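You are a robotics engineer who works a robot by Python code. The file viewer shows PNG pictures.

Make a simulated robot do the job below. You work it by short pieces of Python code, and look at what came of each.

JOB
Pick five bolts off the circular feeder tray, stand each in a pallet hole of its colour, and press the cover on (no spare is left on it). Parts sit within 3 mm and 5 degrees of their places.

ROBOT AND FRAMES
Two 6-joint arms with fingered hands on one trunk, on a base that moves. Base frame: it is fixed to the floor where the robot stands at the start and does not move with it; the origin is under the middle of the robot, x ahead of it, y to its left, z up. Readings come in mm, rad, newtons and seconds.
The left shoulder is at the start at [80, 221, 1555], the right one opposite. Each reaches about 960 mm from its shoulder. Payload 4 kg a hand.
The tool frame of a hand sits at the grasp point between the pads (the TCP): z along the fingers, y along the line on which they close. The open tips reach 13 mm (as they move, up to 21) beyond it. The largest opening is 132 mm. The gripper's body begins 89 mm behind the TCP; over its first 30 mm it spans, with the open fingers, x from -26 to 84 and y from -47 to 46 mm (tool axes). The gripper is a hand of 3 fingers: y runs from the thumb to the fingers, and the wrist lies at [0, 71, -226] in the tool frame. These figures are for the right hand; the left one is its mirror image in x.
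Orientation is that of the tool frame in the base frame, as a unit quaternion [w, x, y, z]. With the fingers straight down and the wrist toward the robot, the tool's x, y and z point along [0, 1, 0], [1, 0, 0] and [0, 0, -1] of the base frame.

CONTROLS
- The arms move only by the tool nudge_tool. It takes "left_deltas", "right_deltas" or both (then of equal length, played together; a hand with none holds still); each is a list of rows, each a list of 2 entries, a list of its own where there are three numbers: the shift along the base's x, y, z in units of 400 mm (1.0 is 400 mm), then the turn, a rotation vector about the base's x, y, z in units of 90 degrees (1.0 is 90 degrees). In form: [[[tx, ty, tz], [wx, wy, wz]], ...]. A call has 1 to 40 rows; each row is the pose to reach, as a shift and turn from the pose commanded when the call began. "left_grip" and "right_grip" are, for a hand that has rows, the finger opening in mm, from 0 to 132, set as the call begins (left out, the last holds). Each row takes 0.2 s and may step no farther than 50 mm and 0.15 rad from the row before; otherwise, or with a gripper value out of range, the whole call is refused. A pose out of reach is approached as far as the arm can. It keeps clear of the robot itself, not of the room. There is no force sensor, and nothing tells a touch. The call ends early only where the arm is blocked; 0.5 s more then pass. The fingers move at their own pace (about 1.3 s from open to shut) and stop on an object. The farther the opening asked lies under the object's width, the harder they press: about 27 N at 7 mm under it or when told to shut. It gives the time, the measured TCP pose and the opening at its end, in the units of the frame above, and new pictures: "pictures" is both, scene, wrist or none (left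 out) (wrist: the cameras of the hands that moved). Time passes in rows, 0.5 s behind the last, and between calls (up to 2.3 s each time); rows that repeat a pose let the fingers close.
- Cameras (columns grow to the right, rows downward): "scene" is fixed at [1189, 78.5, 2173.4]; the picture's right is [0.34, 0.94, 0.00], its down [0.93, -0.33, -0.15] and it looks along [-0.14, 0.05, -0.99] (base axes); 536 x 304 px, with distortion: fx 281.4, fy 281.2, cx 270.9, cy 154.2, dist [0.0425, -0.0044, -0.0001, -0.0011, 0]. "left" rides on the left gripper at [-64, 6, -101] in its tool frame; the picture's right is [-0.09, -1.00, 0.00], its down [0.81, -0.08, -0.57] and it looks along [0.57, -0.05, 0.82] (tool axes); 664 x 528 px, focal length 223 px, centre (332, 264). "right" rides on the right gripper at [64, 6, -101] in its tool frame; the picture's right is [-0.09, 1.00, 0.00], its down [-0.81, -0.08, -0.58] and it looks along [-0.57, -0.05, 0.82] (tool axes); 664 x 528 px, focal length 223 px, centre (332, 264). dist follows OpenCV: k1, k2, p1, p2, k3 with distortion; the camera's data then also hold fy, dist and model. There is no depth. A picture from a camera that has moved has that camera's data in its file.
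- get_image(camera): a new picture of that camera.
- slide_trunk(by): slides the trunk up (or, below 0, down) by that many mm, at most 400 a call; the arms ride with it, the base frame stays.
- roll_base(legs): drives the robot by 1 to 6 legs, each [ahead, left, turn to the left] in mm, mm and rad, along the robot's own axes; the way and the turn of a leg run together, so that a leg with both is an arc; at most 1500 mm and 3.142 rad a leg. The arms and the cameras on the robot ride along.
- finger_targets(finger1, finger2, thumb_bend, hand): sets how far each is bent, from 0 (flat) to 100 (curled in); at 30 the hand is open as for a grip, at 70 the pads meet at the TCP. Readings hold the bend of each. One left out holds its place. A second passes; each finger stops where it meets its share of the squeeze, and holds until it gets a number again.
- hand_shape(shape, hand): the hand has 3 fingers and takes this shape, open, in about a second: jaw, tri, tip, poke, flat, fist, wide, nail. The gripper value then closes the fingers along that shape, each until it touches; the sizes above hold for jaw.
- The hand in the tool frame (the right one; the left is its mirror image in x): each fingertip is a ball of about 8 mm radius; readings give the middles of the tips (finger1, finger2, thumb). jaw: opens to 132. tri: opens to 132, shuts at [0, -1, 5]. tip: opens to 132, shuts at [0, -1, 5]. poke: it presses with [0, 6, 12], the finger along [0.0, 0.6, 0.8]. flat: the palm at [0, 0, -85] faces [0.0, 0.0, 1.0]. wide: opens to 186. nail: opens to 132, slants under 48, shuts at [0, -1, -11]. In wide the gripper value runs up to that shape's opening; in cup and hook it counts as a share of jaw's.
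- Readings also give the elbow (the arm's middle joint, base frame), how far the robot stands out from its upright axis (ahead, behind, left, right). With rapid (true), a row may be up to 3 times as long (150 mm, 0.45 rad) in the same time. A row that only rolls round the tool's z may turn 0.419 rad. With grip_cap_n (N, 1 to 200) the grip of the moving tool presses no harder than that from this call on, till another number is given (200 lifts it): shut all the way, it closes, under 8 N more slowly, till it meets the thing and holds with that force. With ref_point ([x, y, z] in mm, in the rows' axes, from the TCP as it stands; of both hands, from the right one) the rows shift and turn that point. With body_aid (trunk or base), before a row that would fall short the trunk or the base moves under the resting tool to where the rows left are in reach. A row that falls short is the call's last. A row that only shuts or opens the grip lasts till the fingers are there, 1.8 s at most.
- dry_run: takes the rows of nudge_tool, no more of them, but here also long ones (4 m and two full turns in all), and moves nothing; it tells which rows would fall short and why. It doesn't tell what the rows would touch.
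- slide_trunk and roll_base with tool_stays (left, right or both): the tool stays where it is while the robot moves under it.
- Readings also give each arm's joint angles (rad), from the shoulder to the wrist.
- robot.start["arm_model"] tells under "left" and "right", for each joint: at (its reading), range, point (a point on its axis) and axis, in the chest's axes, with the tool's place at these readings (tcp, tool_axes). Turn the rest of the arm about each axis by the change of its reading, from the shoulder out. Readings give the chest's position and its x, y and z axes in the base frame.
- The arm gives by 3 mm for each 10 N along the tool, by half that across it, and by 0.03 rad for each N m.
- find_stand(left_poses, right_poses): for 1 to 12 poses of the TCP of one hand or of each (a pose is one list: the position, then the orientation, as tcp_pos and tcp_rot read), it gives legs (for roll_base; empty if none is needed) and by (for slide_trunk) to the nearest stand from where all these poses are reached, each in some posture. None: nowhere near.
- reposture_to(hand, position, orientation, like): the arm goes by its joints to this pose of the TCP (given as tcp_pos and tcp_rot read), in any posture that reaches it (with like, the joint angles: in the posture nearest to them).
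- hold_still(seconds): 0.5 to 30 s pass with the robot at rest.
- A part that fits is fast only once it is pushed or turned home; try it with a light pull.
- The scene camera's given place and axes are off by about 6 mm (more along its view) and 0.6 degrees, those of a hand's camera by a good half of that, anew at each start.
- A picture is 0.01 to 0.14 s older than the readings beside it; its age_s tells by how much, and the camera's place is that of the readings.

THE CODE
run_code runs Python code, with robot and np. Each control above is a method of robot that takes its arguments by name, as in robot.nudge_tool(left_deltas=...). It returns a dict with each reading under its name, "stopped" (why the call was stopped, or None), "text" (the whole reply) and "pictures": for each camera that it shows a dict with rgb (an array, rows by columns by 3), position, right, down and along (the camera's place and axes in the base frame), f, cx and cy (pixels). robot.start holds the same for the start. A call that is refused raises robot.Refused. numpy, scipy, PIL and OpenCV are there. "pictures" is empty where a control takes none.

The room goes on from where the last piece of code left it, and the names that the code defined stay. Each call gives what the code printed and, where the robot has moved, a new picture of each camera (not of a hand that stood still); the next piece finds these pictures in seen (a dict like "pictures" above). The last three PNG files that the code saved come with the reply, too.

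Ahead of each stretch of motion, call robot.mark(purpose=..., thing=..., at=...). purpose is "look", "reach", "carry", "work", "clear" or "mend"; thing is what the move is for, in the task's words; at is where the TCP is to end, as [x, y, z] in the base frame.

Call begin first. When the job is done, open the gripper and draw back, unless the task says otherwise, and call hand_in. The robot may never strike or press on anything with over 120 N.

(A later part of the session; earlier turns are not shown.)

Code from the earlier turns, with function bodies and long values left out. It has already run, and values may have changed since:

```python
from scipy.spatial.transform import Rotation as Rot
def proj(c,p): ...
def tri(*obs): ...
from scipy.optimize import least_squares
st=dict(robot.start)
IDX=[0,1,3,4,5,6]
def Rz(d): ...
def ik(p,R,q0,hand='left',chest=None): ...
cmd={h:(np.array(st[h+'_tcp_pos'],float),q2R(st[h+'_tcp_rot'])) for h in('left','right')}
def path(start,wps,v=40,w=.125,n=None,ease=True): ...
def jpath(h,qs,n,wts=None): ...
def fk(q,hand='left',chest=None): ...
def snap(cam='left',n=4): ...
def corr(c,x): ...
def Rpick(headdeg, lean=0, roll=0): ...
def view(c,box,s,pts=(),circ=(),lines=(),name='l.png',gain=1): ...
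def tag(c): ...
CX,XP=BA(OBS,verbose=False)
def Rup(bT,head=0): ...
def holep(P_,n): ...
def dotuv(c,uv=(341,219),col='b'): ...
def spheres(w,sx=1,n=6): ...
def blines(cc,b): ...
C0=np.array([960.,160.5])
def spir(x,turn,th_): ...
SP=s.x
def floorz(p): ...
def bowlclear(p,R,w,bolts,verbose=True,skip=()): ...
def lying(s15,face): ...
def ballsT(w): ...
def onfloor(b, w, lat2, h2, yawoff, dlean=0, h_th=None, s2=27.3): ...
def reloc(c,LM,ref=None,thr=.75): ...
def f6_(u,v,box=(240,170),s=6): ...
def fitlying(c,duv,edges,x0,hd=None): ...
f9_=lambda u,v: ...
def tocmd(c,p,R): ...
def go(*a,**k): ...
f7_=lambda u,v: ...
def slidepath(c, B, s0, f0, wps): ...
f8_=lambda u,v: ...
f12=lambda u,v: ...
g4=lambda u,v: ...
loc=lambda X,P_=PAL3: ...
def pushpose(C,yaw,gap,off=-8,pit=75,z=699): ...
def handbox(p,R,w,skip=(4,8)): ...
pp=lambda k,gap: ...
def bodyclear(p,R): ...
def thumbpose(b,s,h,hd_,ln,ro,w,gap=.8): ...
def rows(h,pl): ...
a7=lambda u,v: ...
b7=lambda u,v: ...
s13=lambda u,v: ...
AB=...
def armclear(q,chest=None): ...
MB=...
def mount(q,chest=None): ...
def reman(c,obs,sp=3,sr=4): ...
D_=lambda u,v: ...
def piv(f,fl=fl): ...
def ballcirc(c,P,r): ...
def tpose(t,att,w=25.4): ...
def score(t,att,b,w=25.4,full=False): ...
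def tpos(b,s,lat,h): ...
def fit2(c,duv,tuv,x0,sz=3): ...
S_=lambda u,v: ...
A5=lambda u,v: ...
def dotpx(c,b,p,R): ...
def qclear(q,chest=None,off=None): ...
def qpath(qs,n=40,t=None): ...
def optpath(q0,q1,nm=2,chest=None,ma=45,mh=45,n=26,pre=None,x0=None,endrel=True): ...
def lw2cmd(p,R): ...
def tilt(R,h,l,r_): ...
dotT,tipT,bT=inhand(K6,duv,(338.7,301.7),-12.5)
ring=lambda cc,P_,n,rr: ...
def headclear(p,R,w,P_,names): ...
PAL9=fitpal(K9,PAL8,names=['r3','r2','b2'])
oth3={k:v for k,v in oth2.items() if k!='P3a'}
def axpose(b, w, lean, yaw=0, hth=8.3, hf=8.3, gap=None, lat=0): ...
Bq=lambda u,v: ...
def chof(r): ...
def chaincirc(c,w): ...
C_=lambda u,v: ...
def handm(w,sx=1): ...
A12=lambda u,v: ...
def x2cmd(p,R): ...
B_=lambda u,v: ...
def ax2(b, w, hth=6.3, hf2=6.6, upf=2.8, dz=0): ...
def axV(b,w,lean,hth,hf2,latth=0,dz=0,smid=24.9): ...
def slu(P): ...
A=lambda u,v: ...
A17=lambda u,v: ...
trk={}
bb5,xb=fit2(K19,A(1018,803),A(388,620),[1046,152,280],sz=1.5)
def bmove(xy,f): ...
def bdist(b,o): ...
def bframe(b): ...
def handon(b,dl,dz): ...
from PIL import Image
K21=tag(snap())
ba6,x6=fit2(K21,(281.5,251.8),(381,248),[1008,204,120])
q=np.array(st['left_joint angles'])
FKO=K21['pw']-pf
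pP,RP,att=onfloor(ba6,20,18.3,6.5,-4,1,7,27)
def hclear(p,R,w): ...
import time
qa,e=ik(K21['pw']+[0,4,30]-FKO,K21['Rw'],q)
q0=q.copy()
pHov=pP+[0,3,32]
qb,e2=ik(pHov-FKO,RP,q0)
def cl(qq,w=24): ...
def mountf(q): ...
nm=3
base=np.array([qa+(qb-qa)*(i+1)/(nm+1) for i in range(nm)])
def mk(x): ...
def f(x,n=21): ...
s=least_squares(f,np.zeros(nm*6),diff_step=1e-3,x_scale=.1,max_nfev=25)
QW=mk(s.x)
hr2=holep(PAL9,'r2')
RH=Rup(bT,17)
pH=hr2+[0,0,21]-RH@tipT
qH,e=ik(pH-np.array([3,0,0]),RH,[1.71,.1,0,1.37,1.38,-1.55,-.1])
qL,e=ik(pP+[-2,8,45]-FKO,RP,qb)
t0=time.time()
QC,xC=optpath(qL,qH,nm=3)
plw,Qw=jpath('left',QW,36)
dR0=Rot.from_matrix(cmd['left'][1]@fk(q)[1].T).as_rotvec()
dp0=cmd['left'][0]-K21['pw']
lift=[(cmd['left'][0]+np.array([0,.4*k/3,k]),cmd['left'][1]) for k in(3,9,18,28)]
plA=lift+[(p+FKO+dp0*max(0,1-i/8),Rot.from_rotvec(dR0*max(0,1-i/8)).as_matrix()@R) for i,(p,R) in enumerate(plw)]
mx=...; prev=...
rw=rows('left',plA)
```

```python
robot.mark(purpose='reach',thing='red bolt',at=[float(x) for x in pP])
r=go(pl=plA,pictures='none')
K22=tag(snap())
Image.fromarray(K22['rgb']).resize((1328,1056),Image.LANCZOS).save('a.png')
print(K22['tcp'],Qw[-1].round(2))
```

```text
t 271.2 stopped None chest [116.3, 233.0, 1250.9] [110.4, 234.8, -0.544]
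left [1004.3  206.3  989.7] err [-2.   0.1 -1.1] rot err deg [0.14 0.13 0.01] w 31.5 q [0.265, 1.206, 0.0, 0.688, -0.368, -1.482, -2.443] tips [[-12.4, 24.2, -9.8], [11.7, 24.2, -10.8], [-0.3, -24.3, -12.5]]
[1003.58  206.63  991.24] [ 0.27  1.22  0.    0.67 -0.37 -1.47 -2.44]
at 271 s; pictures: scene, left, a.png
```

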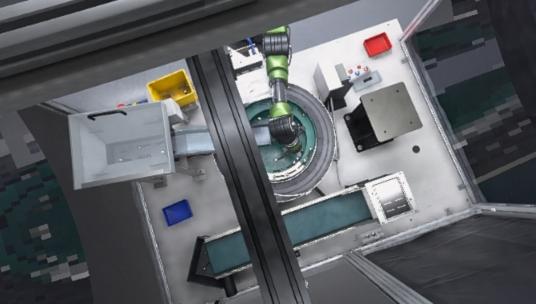

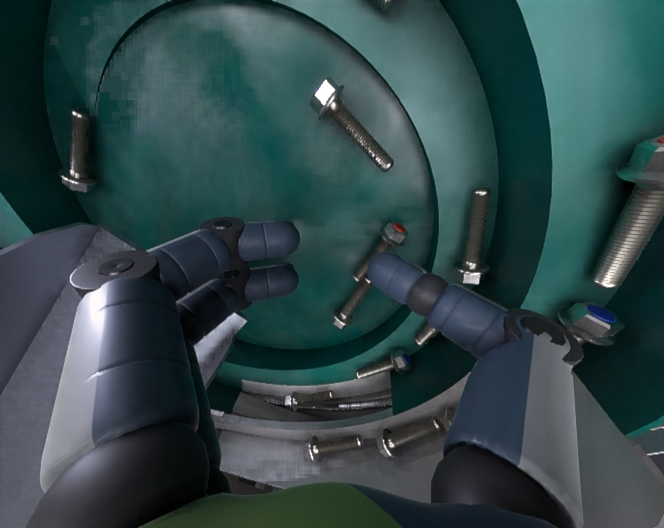

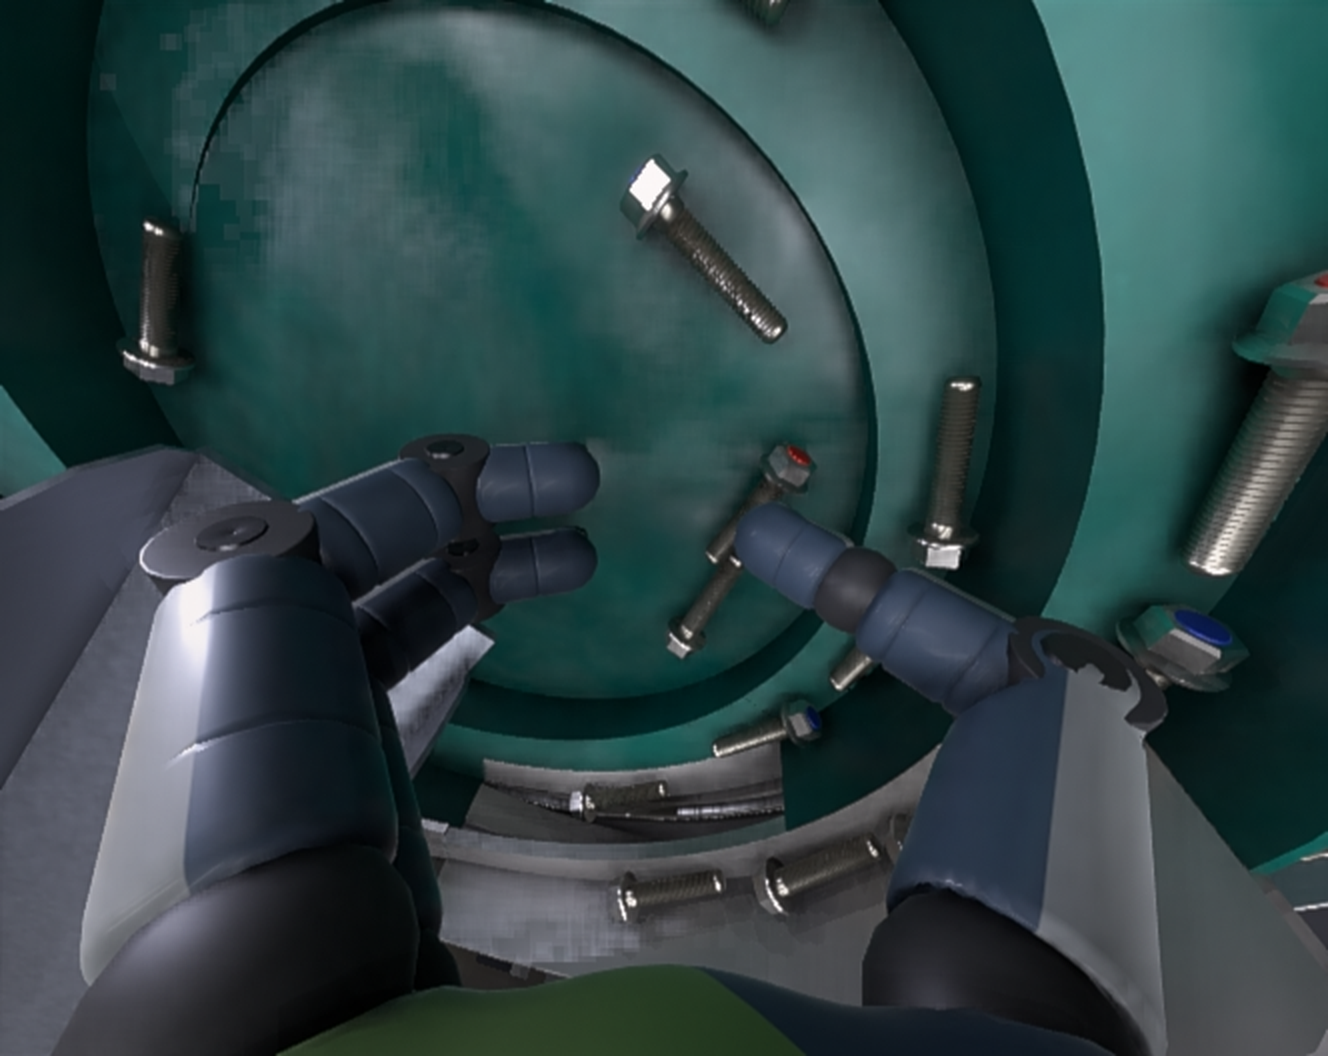

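```python
cc=corr(K22,CX);K22['cc']=cc
view(K22,(240,50,500,350),4,pts=[proj(cc,np.array([960,160.5,974.]))[0]],lines=blines(cc,bb5)+blines(cc,oth3['P2a'])+blines(cc,ba6),name='a.png',gain=1.3)
view(K22,(320,205,430,340),8,name='b.png',gain=1.4);
print({k:(np.round(v,1),proj(cc,np.array(v))[0].round(0)) for k,v in trk.items()})
```

```text
{'tA': (array([1086.4,  214.6,  981. ]), array([454., 304.])), 'tB': (array([1097.2,  173. ,  981. ]), array([418., 344.])), 'tC': (array([1096.8,  151.8,  981. ]), array([397., 356.])), 'tD': (array([1090.2,  111.1,  981. ]), array([359., 373.])), 'tE': (array([1075.4,  230.7,  981. ]), array([463., 279.])), 'tF': (array([1051.3,  256.9,  981. ]), array([473., 220.])), 'nut': (array([960. , 160.5, 974. ]), array([244., 251.]))}
at 271 s; pictures: a.png, b.png
```

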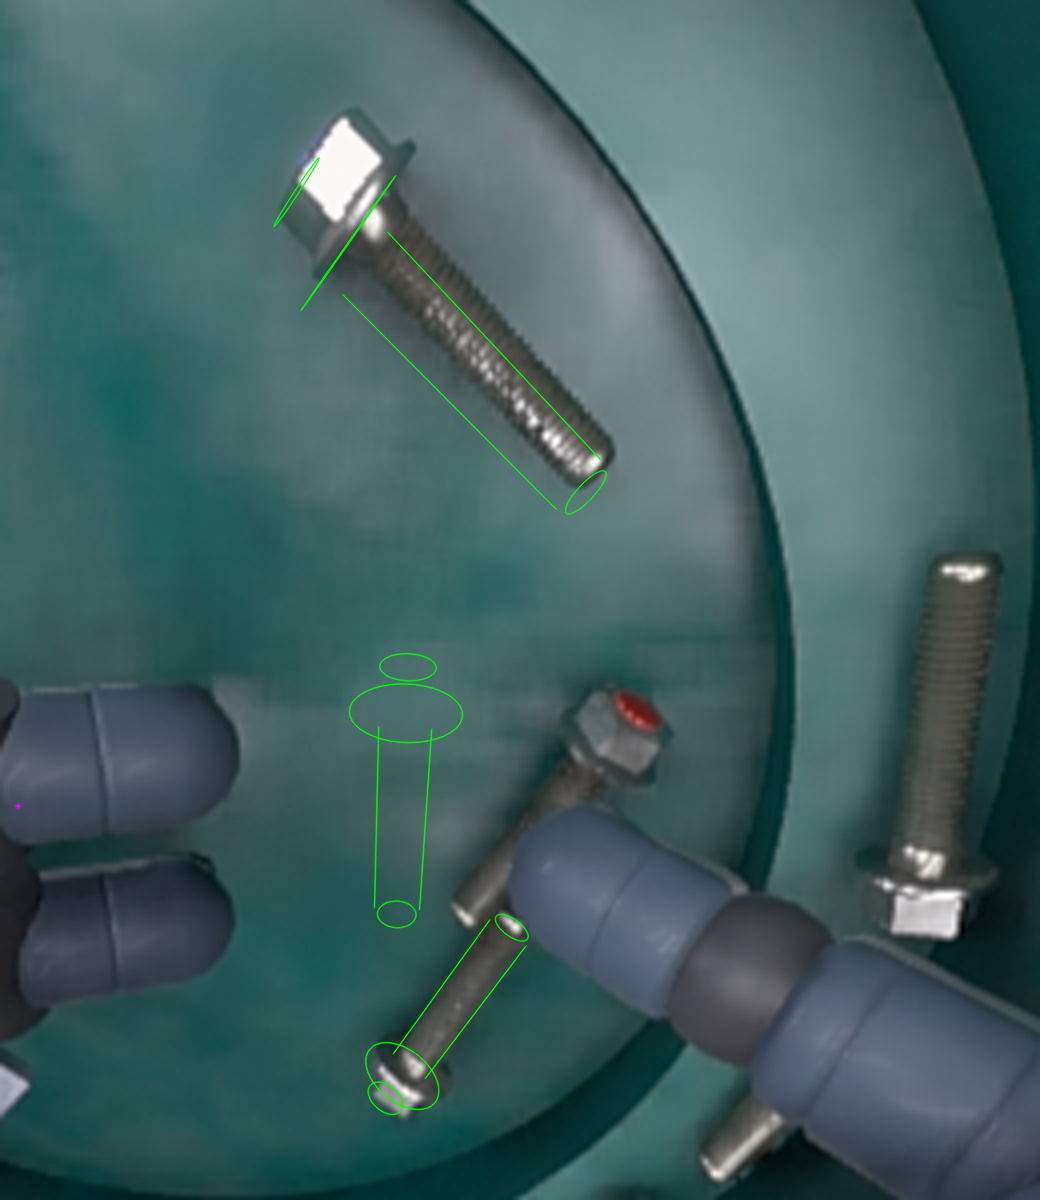

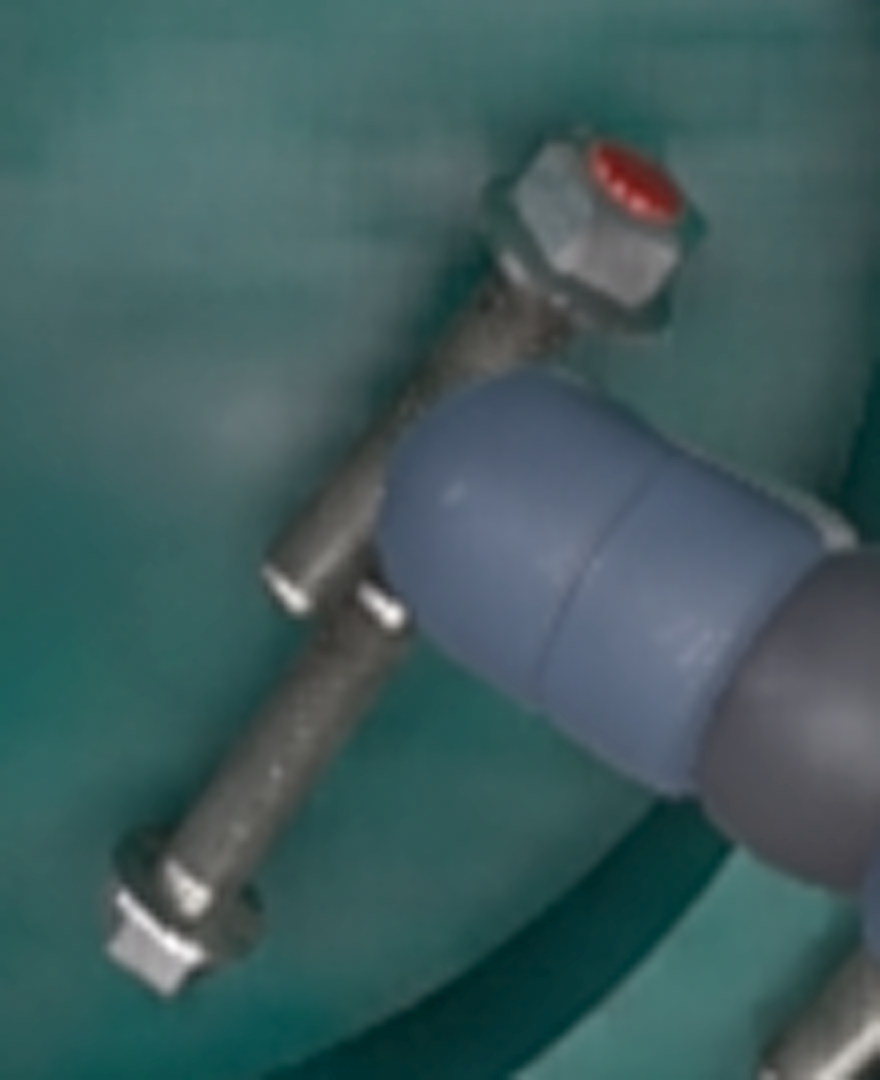

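```python
f8=lambda u,v:f6_(u,v,(320,205),8)
f4=lambda u,v:f6_(u,v,(240,50),4)
def tipc(b): return b[1]
obs=[(bb5[1],f8(385,598),1.2),(bb5[0]+(bb5[1]-bb5[0])*7.5/48.3,f8(183,905),1.2),(oth3['P2a'][1],f4(597,470),2),(oth3['P2a'][0],f4(305,165),2),((1075.4,230.7,981),(463,279),1e3)]
print(reman(K22,obs[:4]),K22['tcp'])
ba7,x7=fit2(K22,dotuv(K22,(399,228),'r'),f8(288,597),[1032,211,92]);print(ba7,bdist(ba7,bb5))
cc=K22['cc']
view(K22,(240,50,500,350),4,lines=blines(cc,bb5)+blines(cc,oth3['P2a'])+blines(cc,ba7),name='a.png',gain=1.3)
for k in(0,1):
    S=spir(SP,k,np.array([0,15,30,45,60.]));print(k,np.linalg.norm(S[:,:2]-C0,axis=1).round(0),S[:,2].round(0))
for w in(6,12,20,30,40,48,60): print(w,[[(np.round(a[1:]).tolist(),r_) for a,r_ in ch] for ch in handm(w)[1:]])
th=np.linspace(-30,100,40)
view(K22,(0,0,664,528),2,lines=[proj(cc,spir(SP,k,th)) for k in(0,1)],name='b.png',gain=1.3);
```

```text
shift [ 0.4 -2.6 -0.7  0.1  0.1 -0.1]
[[1.6, 0.3], [-0.9, -0.8], [-0.2, 1.1], [-0.5, -0.0]]
[1003.92  204.08  990.51] [1003.58  206.63  991.24]
bolt [1032.3  212.3   94.4   -1.3] [ 0.1 -0.1 -0.1  0.2 -0.4]
[[1031.12  227.28  967.25]
 [1034.84  179.22  964.23]] 0.4167126863717989
0 [121. 120. 119. 118. 116.] [976. 974. 973. 971. 969.]
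1 [149. 147. 146. 145. 144.] [1016. 1014. 1012. 1011. 1009.]
6 [[([10.0, -11.0], 8), ([33.0, -20.0], 9), ([51.0, -48.0], 11), ([31, -90], 13)], [([-12.0, -12.0], 8.5), ([-30.0, -26.0], 9.5), ([-57.0, -50.0], 11.5), ([-33, -92], 14)]]
12 [[([13.0, -11.0], 8), ([36.0, -20.0], 9), ([53.0, -49.0], 11), ([31, -90], 13)], [([-15.0, -12.0], 8.5), ([-33.0, -27.0], 9.5), ([-59.0, -51.0], 11.5), ([-33, -92], 14)]]
20 [[([18.0, -10.0], 8), ([39.0, -21.0], 9), ([56.0, -51.0], 11), ([31, -90], 13)], [([-19.0, -12.0], 8.5), ([-36.0, -28.0], 9.5), ([-61.0, -53.0], 11.5), ([-33, -92], 14)]]
30 [[([24.0, -10.0], 8), ([44.0, -21.0], 9), ([58.0, -52.0], 11), ([31, -90], 13)], [([-24.0, -12.0], 8.5), ([-40.0, -29.0], 9.5), ([-64.0, -55.0], 11.5), ([-33, -92], 14)]]
40 [[([28.0, -10.0], 8), ([48.0, -22.0], 9), ([61.0, -54.0], 11), ([31, -90], 13)], [([-30.0, -12.0], 8.3), ([-45.0, -30.0], 9.5), ([-67.0, -58.0], 11.5), ([-33, -92], 14)]]
48 [[([32.0, -10.0], 8), ([52.0, -22.0], 9), ([64.0, -55.0], 11), ([31, -90], 13)], [([-33.0, -11.0], 8.3), ([-48.0, -31.0], 9.5), ([-69.0, -59.0], 11.5), ([-33, -92], 14)]]
60 [[([34.0, -8.0], 8), ([57.0, -23.0], 9), ([67.0, -57.0], 11), ([31, -90], 13)], [([-36.0, -9.0], 8.3), ([-53.0, -33.0], 9.5), ([-73.0, -62.0], 11.5), ([-33, -92], 14)]]
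at 271 s; pictures: a.png, b.png
```

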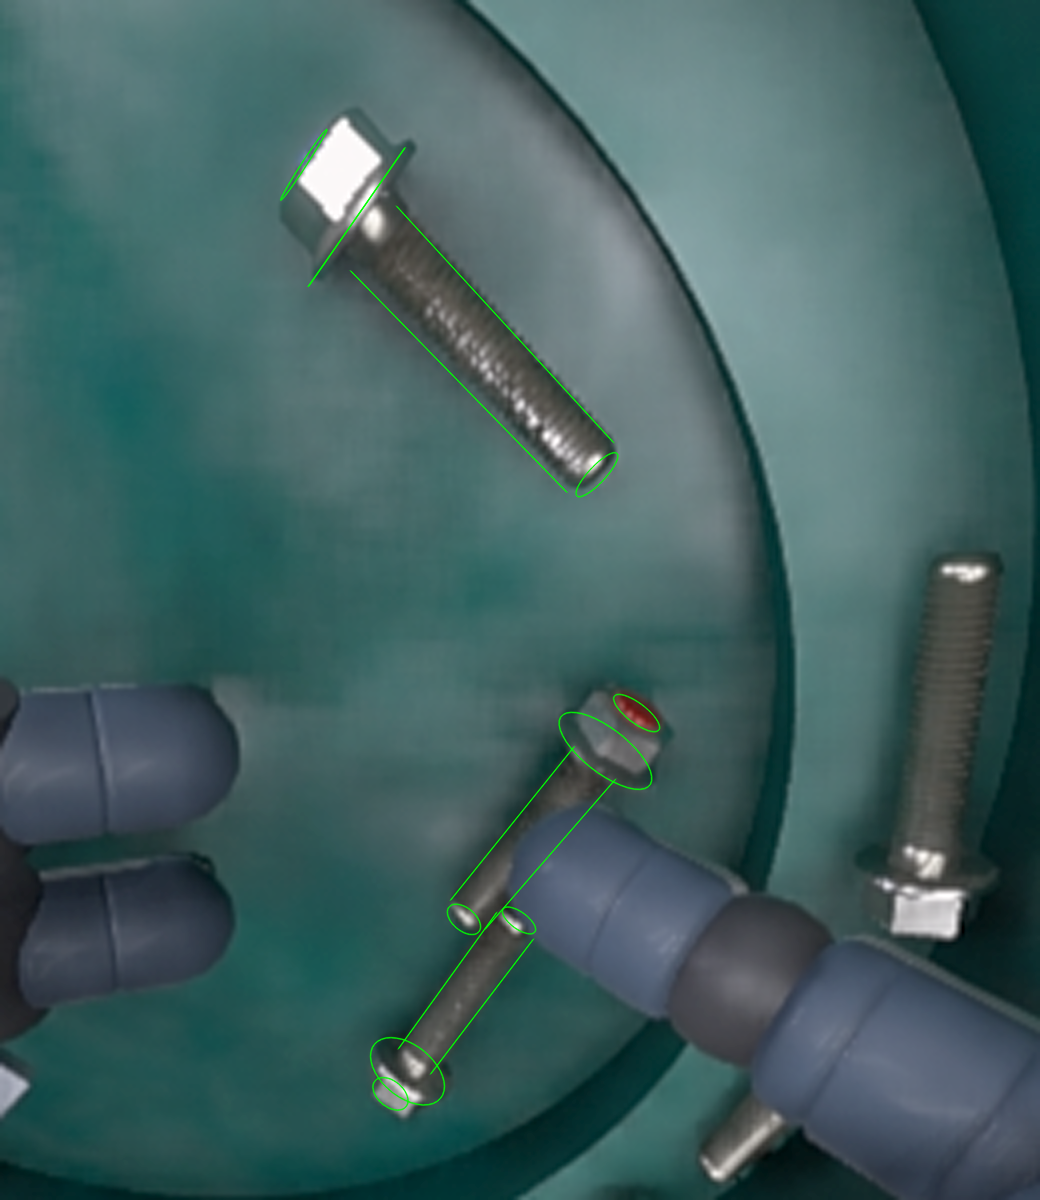

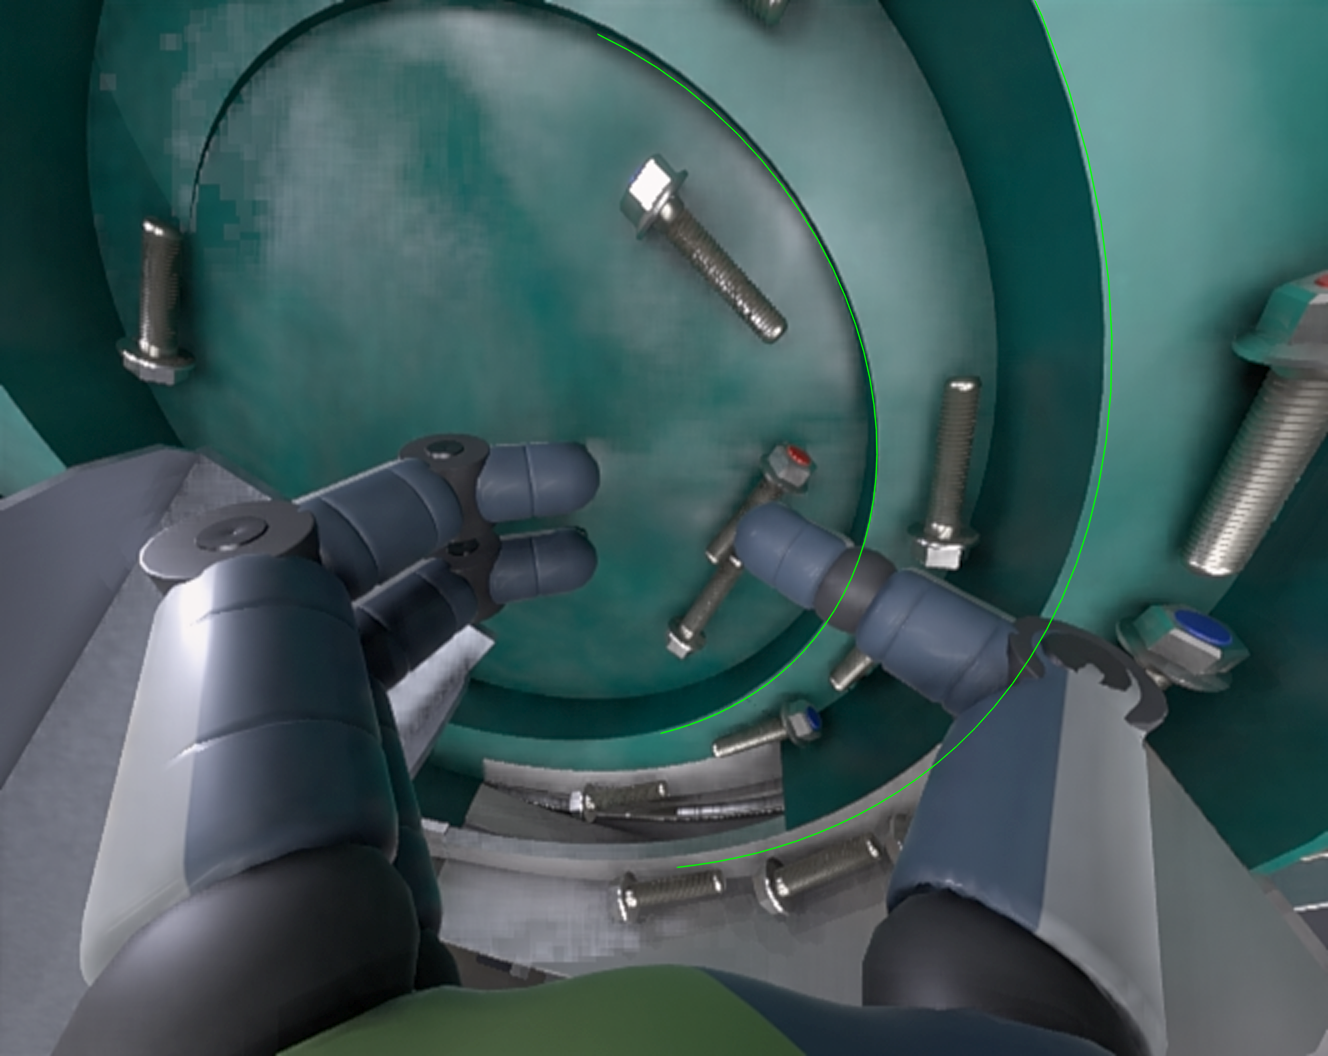

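```python
q=np.array(st['left_joint angles']);FKO=K22['pw']-fk(q)[0];print(FKO)
from scipy.optimize import minimize
oth2=oth3
def sc(att,w,s,lat=12,h=7,full=False,b=ba7):
    t=tpos(b,s,lat,h);p,R=tpose(t,att,w);P,Rr,nm=spheres(w);Pw=P@R.T+p;f=np.array([n[0]=='f' for n in nm])
    d=bowlclear(p,R,w,oth3,verbose=False);d.pop('floor')
    d['ffloor']=((Pw[f,2]-floorz(Pw[f])-Rr[f]).min()+1.7)*3+3;d['body']=bodyclear(p,R)-3
    qq,e=ik(p-FKO,R,q);d['j7']=(qq[6]+2.97)*100-e+3;d['mount']=min(mount(qq))-8
    if full: return {k:round(float(v),1) for k,v in d.items() if v<15},qq.round(2),p.round(1)
    return min(d.values())
for w in(20,40,48,60,80):
    for s in(17,24,28):
        o=minimize(lambda x:-sc(x,w,s),[92,-3,-6],method='Nelder-Mead',options=dict(maxfev=120,initial_simplex=np.array([[92,-3,-6],[88,-3,-6],[92,-9,-6],[92,-3,-9.]])))
        print(w,s,o.x.round(1),round(-o.fun,1),*sc(o.x,w,s,full=True))
```

```text
[ 6.3  -3.28 -2.8 ]
20 17 [82.8 -9.3 -8.5] -1.3 {'trk0': -1.3, 'trk1': -1.1, 'P2a': 11.3, 'ffloor': -1.3, 'j7': -1.2} [ 0.26  1.27  0.    0.45 -0.24 -1.2  -3.  ] [1024.2  215.3  957.2]
20 24 [82.6 -7.8 -9. ] -0.0 {'trk0': -0.0, 'trk1': -0.0, 'P3b': 10.1, 'ffloor': 0.0, 'j7': 0.0, 'mount': 14.0} [ 0.26  1.3   0.    0.4  -0.21 -1.18 -3.  ] [1024.7  208.2  957.6]
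20 28 [83.3 -7.2 -9.1] 0.3 {'trk0': 0.3, 'trk1': 0.3, 'P3b': 6.4, 'ffloor': 0.3, 'j7': 2.5, 'mount': 7.0} [ 0.26  1.34  0.    0.32 -0.21 -1.14 -2.97] [1024.9  203.9  957.8]
40 17 [ 86.5 -10.9  -8. ] 2.1 {'trk0': 2.2, 'trk1': 2.1, 'ffloor': 2.1, 'j7': 4.5} [ 0.25  1.19  0.    0.61 -0.29 -1.29 -2.96] [1013.7  214.6  959. ]
40 24 [ 85.  -11.7  -8.8] 3.8 {'trk0': 3.8, 'trk1': 4.0, 'P3b': 10.2, 'ffloor': 3.8, 'j7': 3.8} [ 0.24  1.23  0.    0.53 -0.3  -1.27 -2.96] [1014.2  208.4  959.8]
40 28 [ 84.9 -11.2  -9.1] 4.5 {'trk0': 4.5, 'trk1': 4.5, 'P3b': 6.4, 'ffloor': 4.5, 'j7': 4.5, 'mount': 13.0} [ 0.23  1.25  0.    0.49 -0.29 -1.25 -2.96] [1014.5  204.4  960.1]
48 17 [86.4 -9.8 -7.4] 3.4 {'trk0': 3.4, 'trk1': 3.5, 'ffloor': 3.4, 'j7': 3.4} [ 0.25  1.15  0.    0.7  -0.27 -1.32 -2.97] [1010.   214.6  959.5]
48 24 [ 86.  -12.   -8.6] 5.0 {'trk0': 5.0, 'trk1': 5.1, 'P3b': 10.2, 'ffloor': 5.0, 'j7': 5.0} [ 0.23  1.21  0.    0.58 -0.31 -1.3  -2.95] [1010.4  208.   960.6]
48 28 [ 85.6 -12.6  -9.1] 5.7 {'trk0': 5.7, 'trk1': 5.7, 'P3b': 6.4, 'ffloor': 5.7, 'j7': 5.7, 'mount': 14.0} [ 0.22  1.24  0.    0.52 -0.32 -1.28 -2.94] [1010.7  204.2  961. ]
60 17 [ 85.4 -16.9  -8.8] 3.5 {'trk0': 3.5, 'trk1': 3.5, 'ffloor': 3.5, 'j7': 3.5} [ 0.21  1.21  0.    0.57 -0.39 -1.31 -2.97] [1008.   215.3  962.8]
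60 24 [85.9 -3.  -6.1] 2.8 {'trk0': 5.4, 'trk1': 2.8, 'P3b': 10.8, 'ffloor': 2.8, 'j7': 2.8} [ 0.28  1.1   0.    0.81 -0.15 -1.34 -2.97] [1008.7  207.2  961.2]
60 28 [ 85.  -16.1  -9.4] 4.8 {'trk0': 5.8, 'trk1': 4.9, 'nut': 14.9, 'P3b': 6.2, 'ffloor': 4.8, 'j7': 5.6, 'mount': 5.0} [ 0.21  1.26  0.    0.48 -0.38 -1.28 -2.94] [1008.8  204.5  963.5]
80 17 [84.8 -8.2 -5.7] -1.1 {'trk0': 1.3, 'trk1': -1.1, 'P2a': 11.0, 'ffloor': -1.1, 'j7': -1.1} [ 0.26  1.1   0.    0.81 -0.23 -1.34 -3.  ] [1008.3  215.4  960.6]
80 24 [ 82.1 -22.4  -9.6] 1.3 {'trk0': 1.6, 'trk1': 1.3, 'P3b': 9.5, 'ffloor': 1.7, 'j7': 1.3, 'mount': 2.0} [ 0.18  1.25  0.    0.46 -0.47 -1.26 -2.99] [1008.8  210.6  963.6]
80 28 [84.3 -6.1 -6. ] 0.2 {'trk0': 3.6, 'trk1': 0.2, 'P3b': 6.9, 'ffloor': 0.2, 'j7': 0.2} [ 0.26  1.11  0.    0.78 -0.19 -1.33 -3.  ] [1009.1  204.5  961.3]
at 271 s; pictures: none, as the robot has not moved
```

```python
da=x6[2]-x7[2];M=Rz(da)[:2,:2];A=np.linalg.solve(np.eye(2)-M,x6[:2]-M@x7[:2]);print('apex',A,np.linalg.norm(A-x7[:2]))
def rolled(a): return lying(A+Rz(a)[:2,:2]@(x7[:2]-A),x7[2]+a)
for a in(14,17,20,23):
    b=rolled(a)
    for w,l2 in((14,19),):
        p,R,att=onfloor(b,w,l2,6.5,-4,1,7,27);d=bowlclear(p,R,w,oth3)
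        th=R@ballsT(w)[2]+p;F=bframe(b);qq,e=ik(p-FKO,R,q);print(a,att,'thumb in bolt frame',(F.T@(th-b[0])).round(1),qq.round(2),mount(qq))
attA=(88,-9,-8.3);print(sc(attA,48,22,13,7,full=True))
pA,RA=tpose(tpos(ba7,22,13,7),attA,48)
for dz in(25,18,12,6,0):
    for w in(32,48): bowlclear(pA+[0,0,dz],RA,w,{**oth3,'me':ba7})
```

```text
apex [1035.91  154.56] 57.89538169338473
   [1013.4  206.9  957.8] floor -1.5(th0.0) trk0 3.5(th1.2) trk1 1.2(th2.0)
14 (np.float64(104.4), np.float64(1.1), np.float64(-8.6)) thumb in bolt frame [17.3 11.9 -1.4] [ 0.29  1.18  0.    0.65 -0.24 -1.34 -2.63] [53, 69, 98, 54]
   [1010.6  205.7  958.1] floor -1.5(th0.0) trk0 5.2(th1.3) trk1 3.3(th2.0)
17 (np.float64(107.4), np.float64(0.8), np.float64(-8.7)) thumb in bolt frame [17.3 11.9 -1.4] [ 0.28  1.17  0.    0.66 -0.28 -1.36 -2.58] [52, 67, 96, 52]
   [1007.9  204.4  958.4] floor -1.5(f20.0) trk0 6.7(th1.3) trk1 5.5(th2.0)
20 (np.float64(110.4), np.float64(0.4), np.float64(-8.7)) thumb in bolt frame [17.2 11.9 -1.4] [ 0.28  1.17  0.    0.66 -0.31 -1.39 -2.53] [50, 65, 95, 49]
   [1005.3  203.   958.8] floor -1.5(f20.0) trk0 8.4(th1.3) trk1 7.8(th2.0)
23 (np.float64(113.4), np.float64(-0.1), np.float64(-8.7)) thumb in bolt frame [17.2 11.9 -1.4] [ 0.27  1.17  0.    0.66 -0.34 -1.41 -2.48] [47, 63, 93, 47]
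({'trk0': 3.5, 'trk1': 2.3, 'P3b': 12.6, 'ffloor': 5.8, 'j7': 7.9}, array([ 0.25,  1.2 ,  0.  ,  0.61, -0.28, -1.3 , -2.92]), array([1011.2,  208.6,  960.2]))
   [1011.2  208.6  985.2] 
   [1011.2  208.6  985.2] 
   [1011.2  208.6  978.2] me 8.4(th0.0)
   [1011.2  208.6  978.2] trk1 6.9(th2.0)
   [1011.2  208.6  972.2] trk1 7.4(th2.0) me 2.7(th0.0)
   [1011.2  208.6  972.2] trk1 3.6(th2.0) me 5.7(th0.0)
   [1011.2  208.6  966.2] floor 4.7(f20.0) trk1 7.0(th2.0) me -2.7(th0.0)
   [1011.2  208.6  966.2] floor 4.7(th0.0) trk0 7.5(th0.7) trk1 2.3(th2.0) me 2.2(th0.0)
   [1011.2  208.6  960.2] floor -1.3(f20.0) trk0 6.9(th1.2) trk1 7.0(th2.0) me -6.8(th0.0)
   [1011.2  208.6  960.2] floor -1.3(th0.0) trk0 3.5(th0.8) trk1 2.3(th2.0) me 0.7(th0.0)
at 271 s; pictures: none, as the robot has not moved
```

```python
pl=path((K22['pw'],K22['Rw']),[(pA+[-3,-1,22],Rpick(96,-6,-8.4)),(pA+[0,0,12],RA)],v=12,w=.1)
for p,R in pl: bowlclear(p,R,48,{**oth3,'me':ba7})
robot.mark(purpose='reach',thing='red bolt',at=[float(x) for x in pA])
r=go(pl=[tocmd(K22,p,R) for p,R in pl],left_grip=48,pictures='none')
K23=tag(snap());K23['cc']=corr(K23,CX)
Image.fromarray(K23['rgb']).resize((1328,1056),Image.LANCZOS).save('a.png')
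print(K23['tcp'],pl[-1][0])
```

```text
[1004.1  204.5  990.4] 
   [1004.7  205.2  989.7] 
   [1005.6  206.   988.1] 
   [1006.6  206.7  985.7] 
   [1007.8  207.4  982.9] 
   [1009.3  208.   978.9] trk1 7.0(th2.0) me 8.7(th0.0)
   [1010.5  208.4  974.5] trk1 4.5(th2.0) me 7.0(th0.0)
   [1011.2  208.6  972.2] trk1 3.6(th2.0) me 5.7(th0.0)
t 273.4 stopped None chest [116.3, 232.9, 1250.9] [110.4, 234.8, -0.544]
left [1011.3  212.   971.3] err [-2.2  1.3 -1.1] rot err deg [-0.01 -0.05 -0.01] w 47.8 q [0.25, 1.199, 0.0, 0.639, -0.271, -1.33, -2.93] tips [[-12.6, 32.1, -9.8], [12.1, 31.6, -10.5], [-0.1, -33.1, -11.5]]
[1010.83  211.53  972.29] [1011.17  208.58  972.16]
at 273 s; pictures: scene, left, a.png
```

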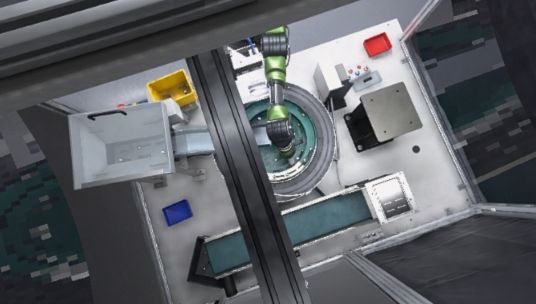

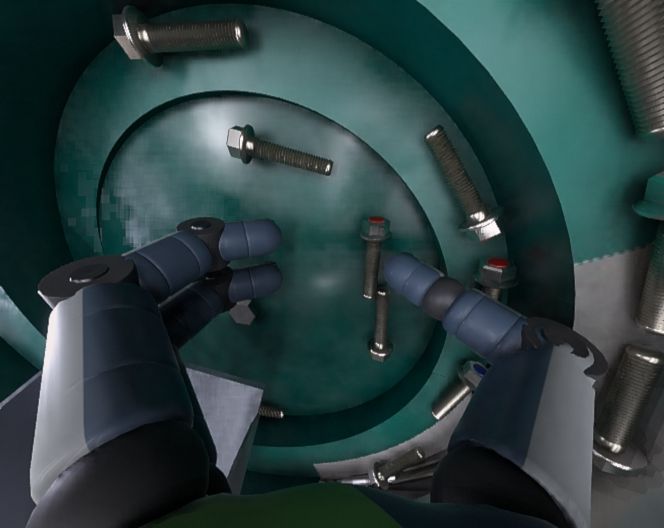

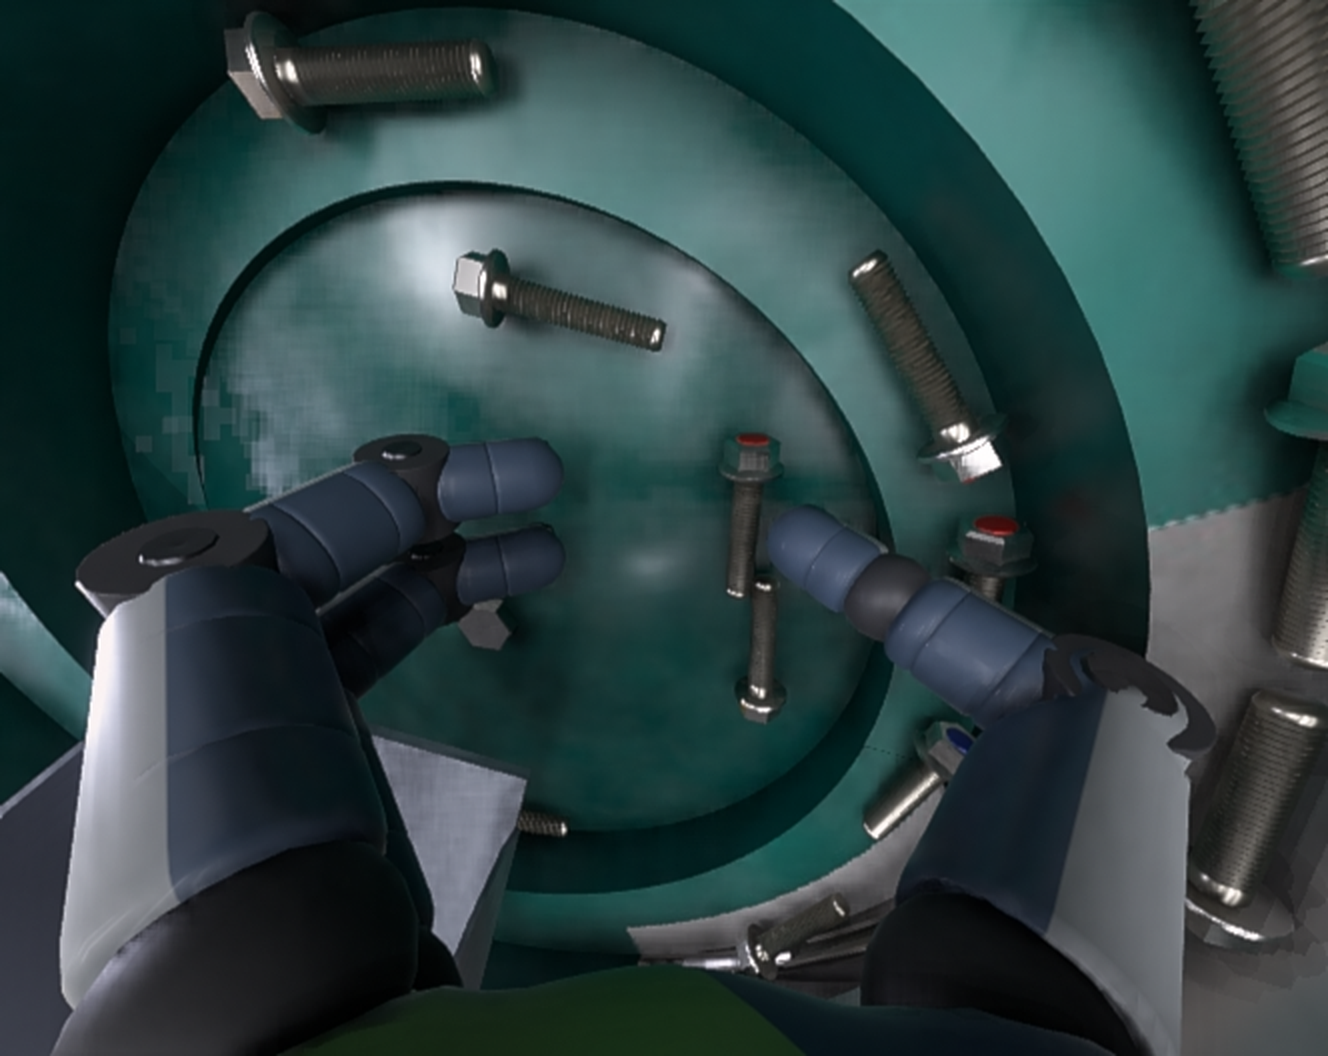

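```python
cc=K23['cc']
view(K23,(210,110,520,370),4,pts=[proj(cc,np.array([960,160.5,974.]))[0]]+[proj(cc,np.array(v))[0] for v in trk.values()],lines=blines(cc,bb5)+blines(cc,oth3['P2a'])+blines(cc,ba7),name='a.png',gain=1.3)
view(K23,(340,205,440,365),7,name='b.png',gain=1.4);
```

```text
at 273 s; pictures: a.png, b.png
```

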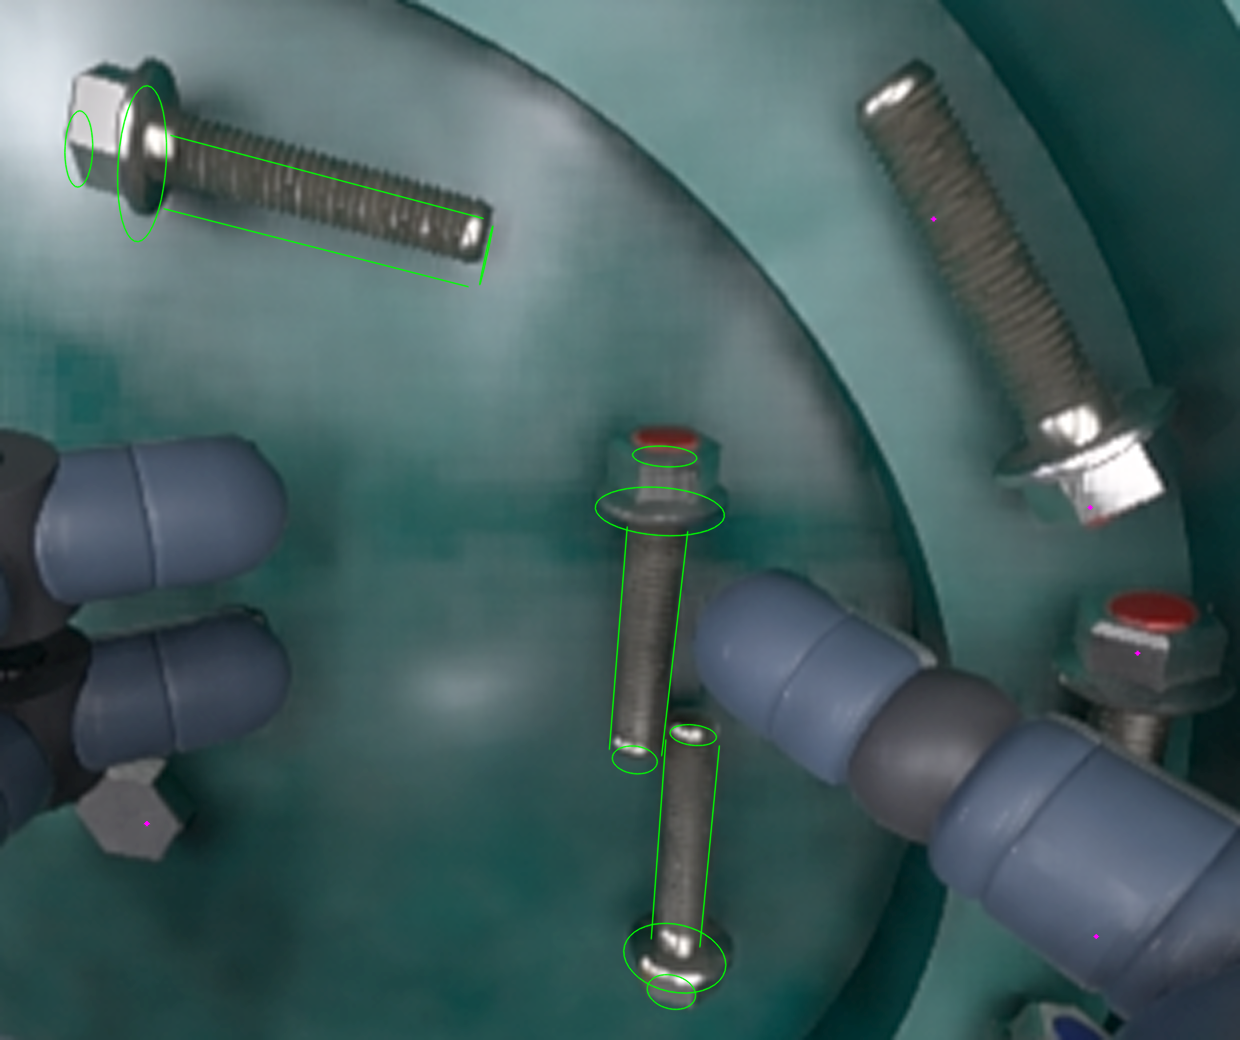

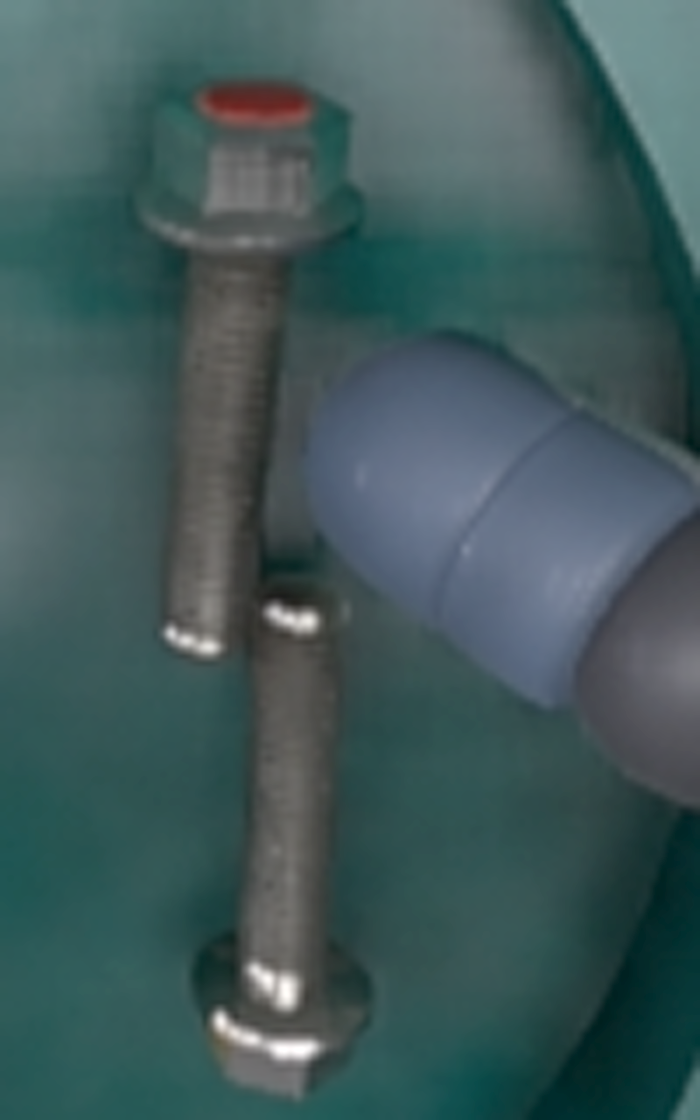

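```python
g4=lambda u,v:f6_(u,v,(210,110),4);g7=lambda u,v:f6_(u,v,(340,205),7)
obs=[((960,160.5,974),g4(130,812),.7),(bb5[1],g7(295,605),1),(bb5[0]+(bb5[1]-bb5[0])*7.5/48.3,g7(282,993),1),(oth3['P2a'][1],g4(488,233),1.2),(oth3['P2a'][0]+(oth3['P2a'][1]-oth3['P2a'][0])*7.5/48.3,g4(150,137),1.2)]
print(reman(K23,obs),K23['tcp'])
d23=dotuv(K23,(376,219),'r');print(d23)
ba8,x8=fit2(K23,d23,g7(196,630),x7[:3]);print(ba8)
print('tri',tri((K22['cc'],*dotuv(K22,(399,228),'r')),(K23['cc'],*d23)))
tips=np.array(st['left_fingertips']);th=K23['pw']+K23['Rw']@tips[2];F=bframe(ba8);print('thumb',th,(F.T@(th-ba8[0])).round(1),th[2]-floorz(th))
print('target',(F.T@(pA+RA@tips[2]-ba8[0])).round(1))
TB={'tA':np.array([[1083.5,221,983],[1093,174,979.]])}
view(K23,(330,130,630,400),4,lines=blines(K23['cc'],TB['tA'])+blines(K23['cc'],ba8)+[proj(K23['cc'],spir(SP,k,np.linspace(-30,100,40))) for k in(0,1)],name='a.png',gain=1.3);
```

```text
shift [-0.  -2.7 -0.9  1.  -0.1  4.8]
[[2.3, 0.1], [1.4, -0.4], [-1.8, 0.3], [-0.4, -0.2], [-2.7, 0.4]]
[1011.02  208.91  971.34] [1010.83  211.53  972.29]
(np.float64(376.16561356834046), np.float64(219.7911539740605))
bolt [1032.4  211.1   93.8   -5.3] [ 0.  -0.4 -0.   0.6 -1.8]
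[[1031.43  226.07  963.37]
 [1034.65  177.97  960.34]]
tri (array([1031.1,  227.1,  967.3]), [0.2, 0.2])
thumb [1045.4   206.93  977.84] [19.1 12.7 15.7] [18.48]
target [20.3 12.8  4.6]
at 273 s; pictures: a.png
```

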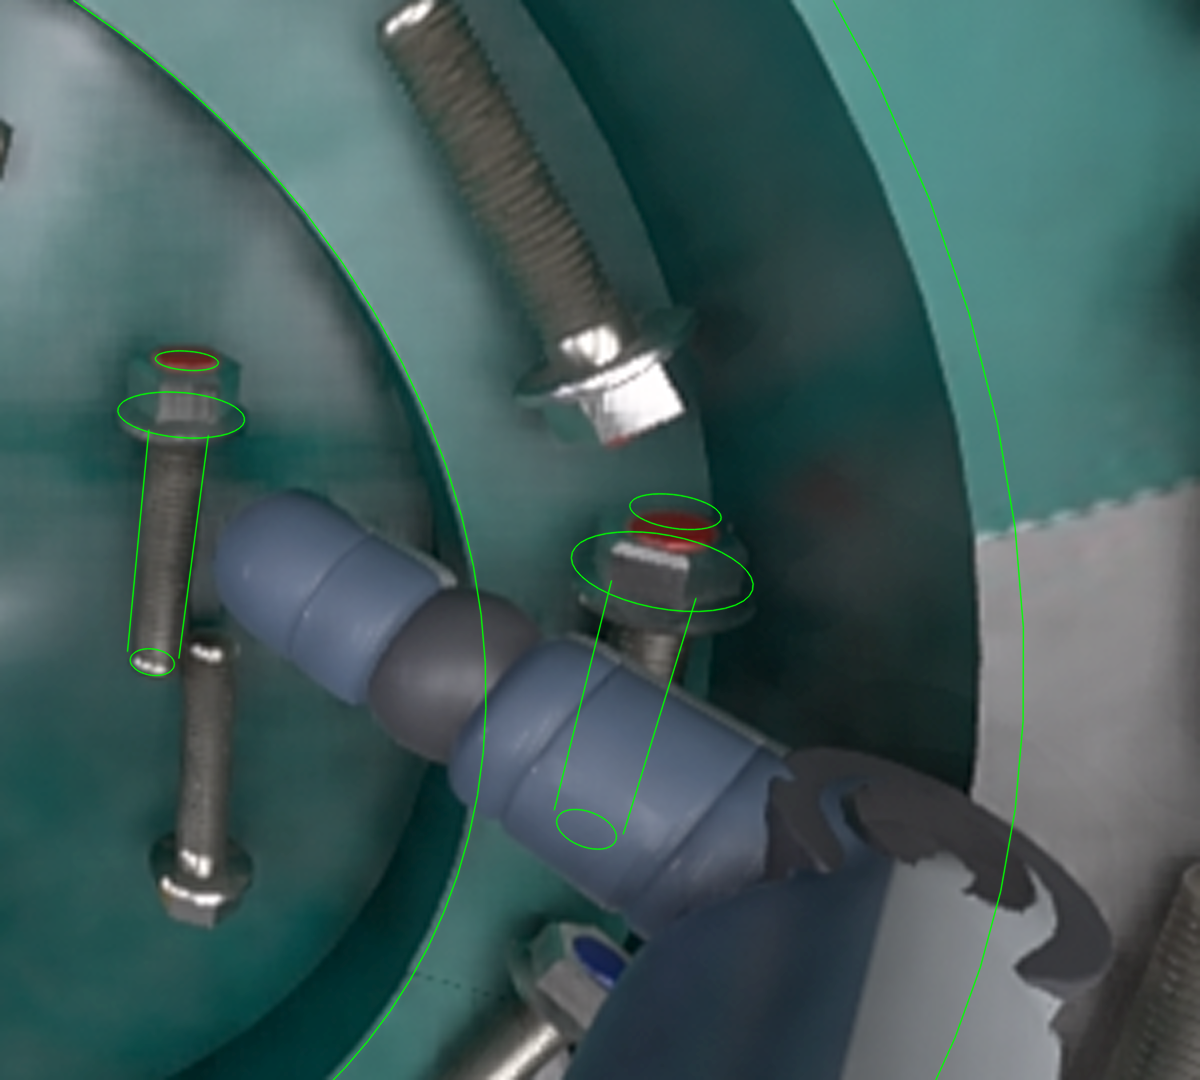

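```python
pA2=pA+np.array([-.8,0,-1.3])
pl=[(K23['pw']+(pA2-K23['pw'])*s,RA) for s in(.25,.55,.8,.95,1)]
r=go(pl=[tocmd(K23,p,R) for p,R in pl],pictures='none')
K24=tag(snap());K24['cc']=corr(K24,CX)
Image.fromarray(K24['rgb']).resize((1328,1056),Image.LANCZOS).save('a.png')
view(K24,(340,205,440,365),7,name='b.png',gain=1.4);
print(K24['tcp'],K24['tcp']-K23['tcp']+K23['pw'],pl[-1][0])
```

```text
t 274.8 stopped None chest [116.1, 233.0, 1250.9] [110.4, 234.8, -0.544]
left [1010.5  211.   959.8] err [-2.4  0.6 -0.2] rot err deg [-0.23 -0.06  0.22] w 48.0 q [0.248, 1.187, 0.0, 0.628, -0.272, -1.307, -2.922] tips [[-12.6, 32.1, -9.8], [12.1, 31.6, -10.5], [-0.1, -33.1, -11.5]]
[1009.79  210.62  959.56] [1009.99  208.    958.6 ] [1010.37  208.58  958.86]
at 275 s; pictures: scene, left, a.png, b.png
```

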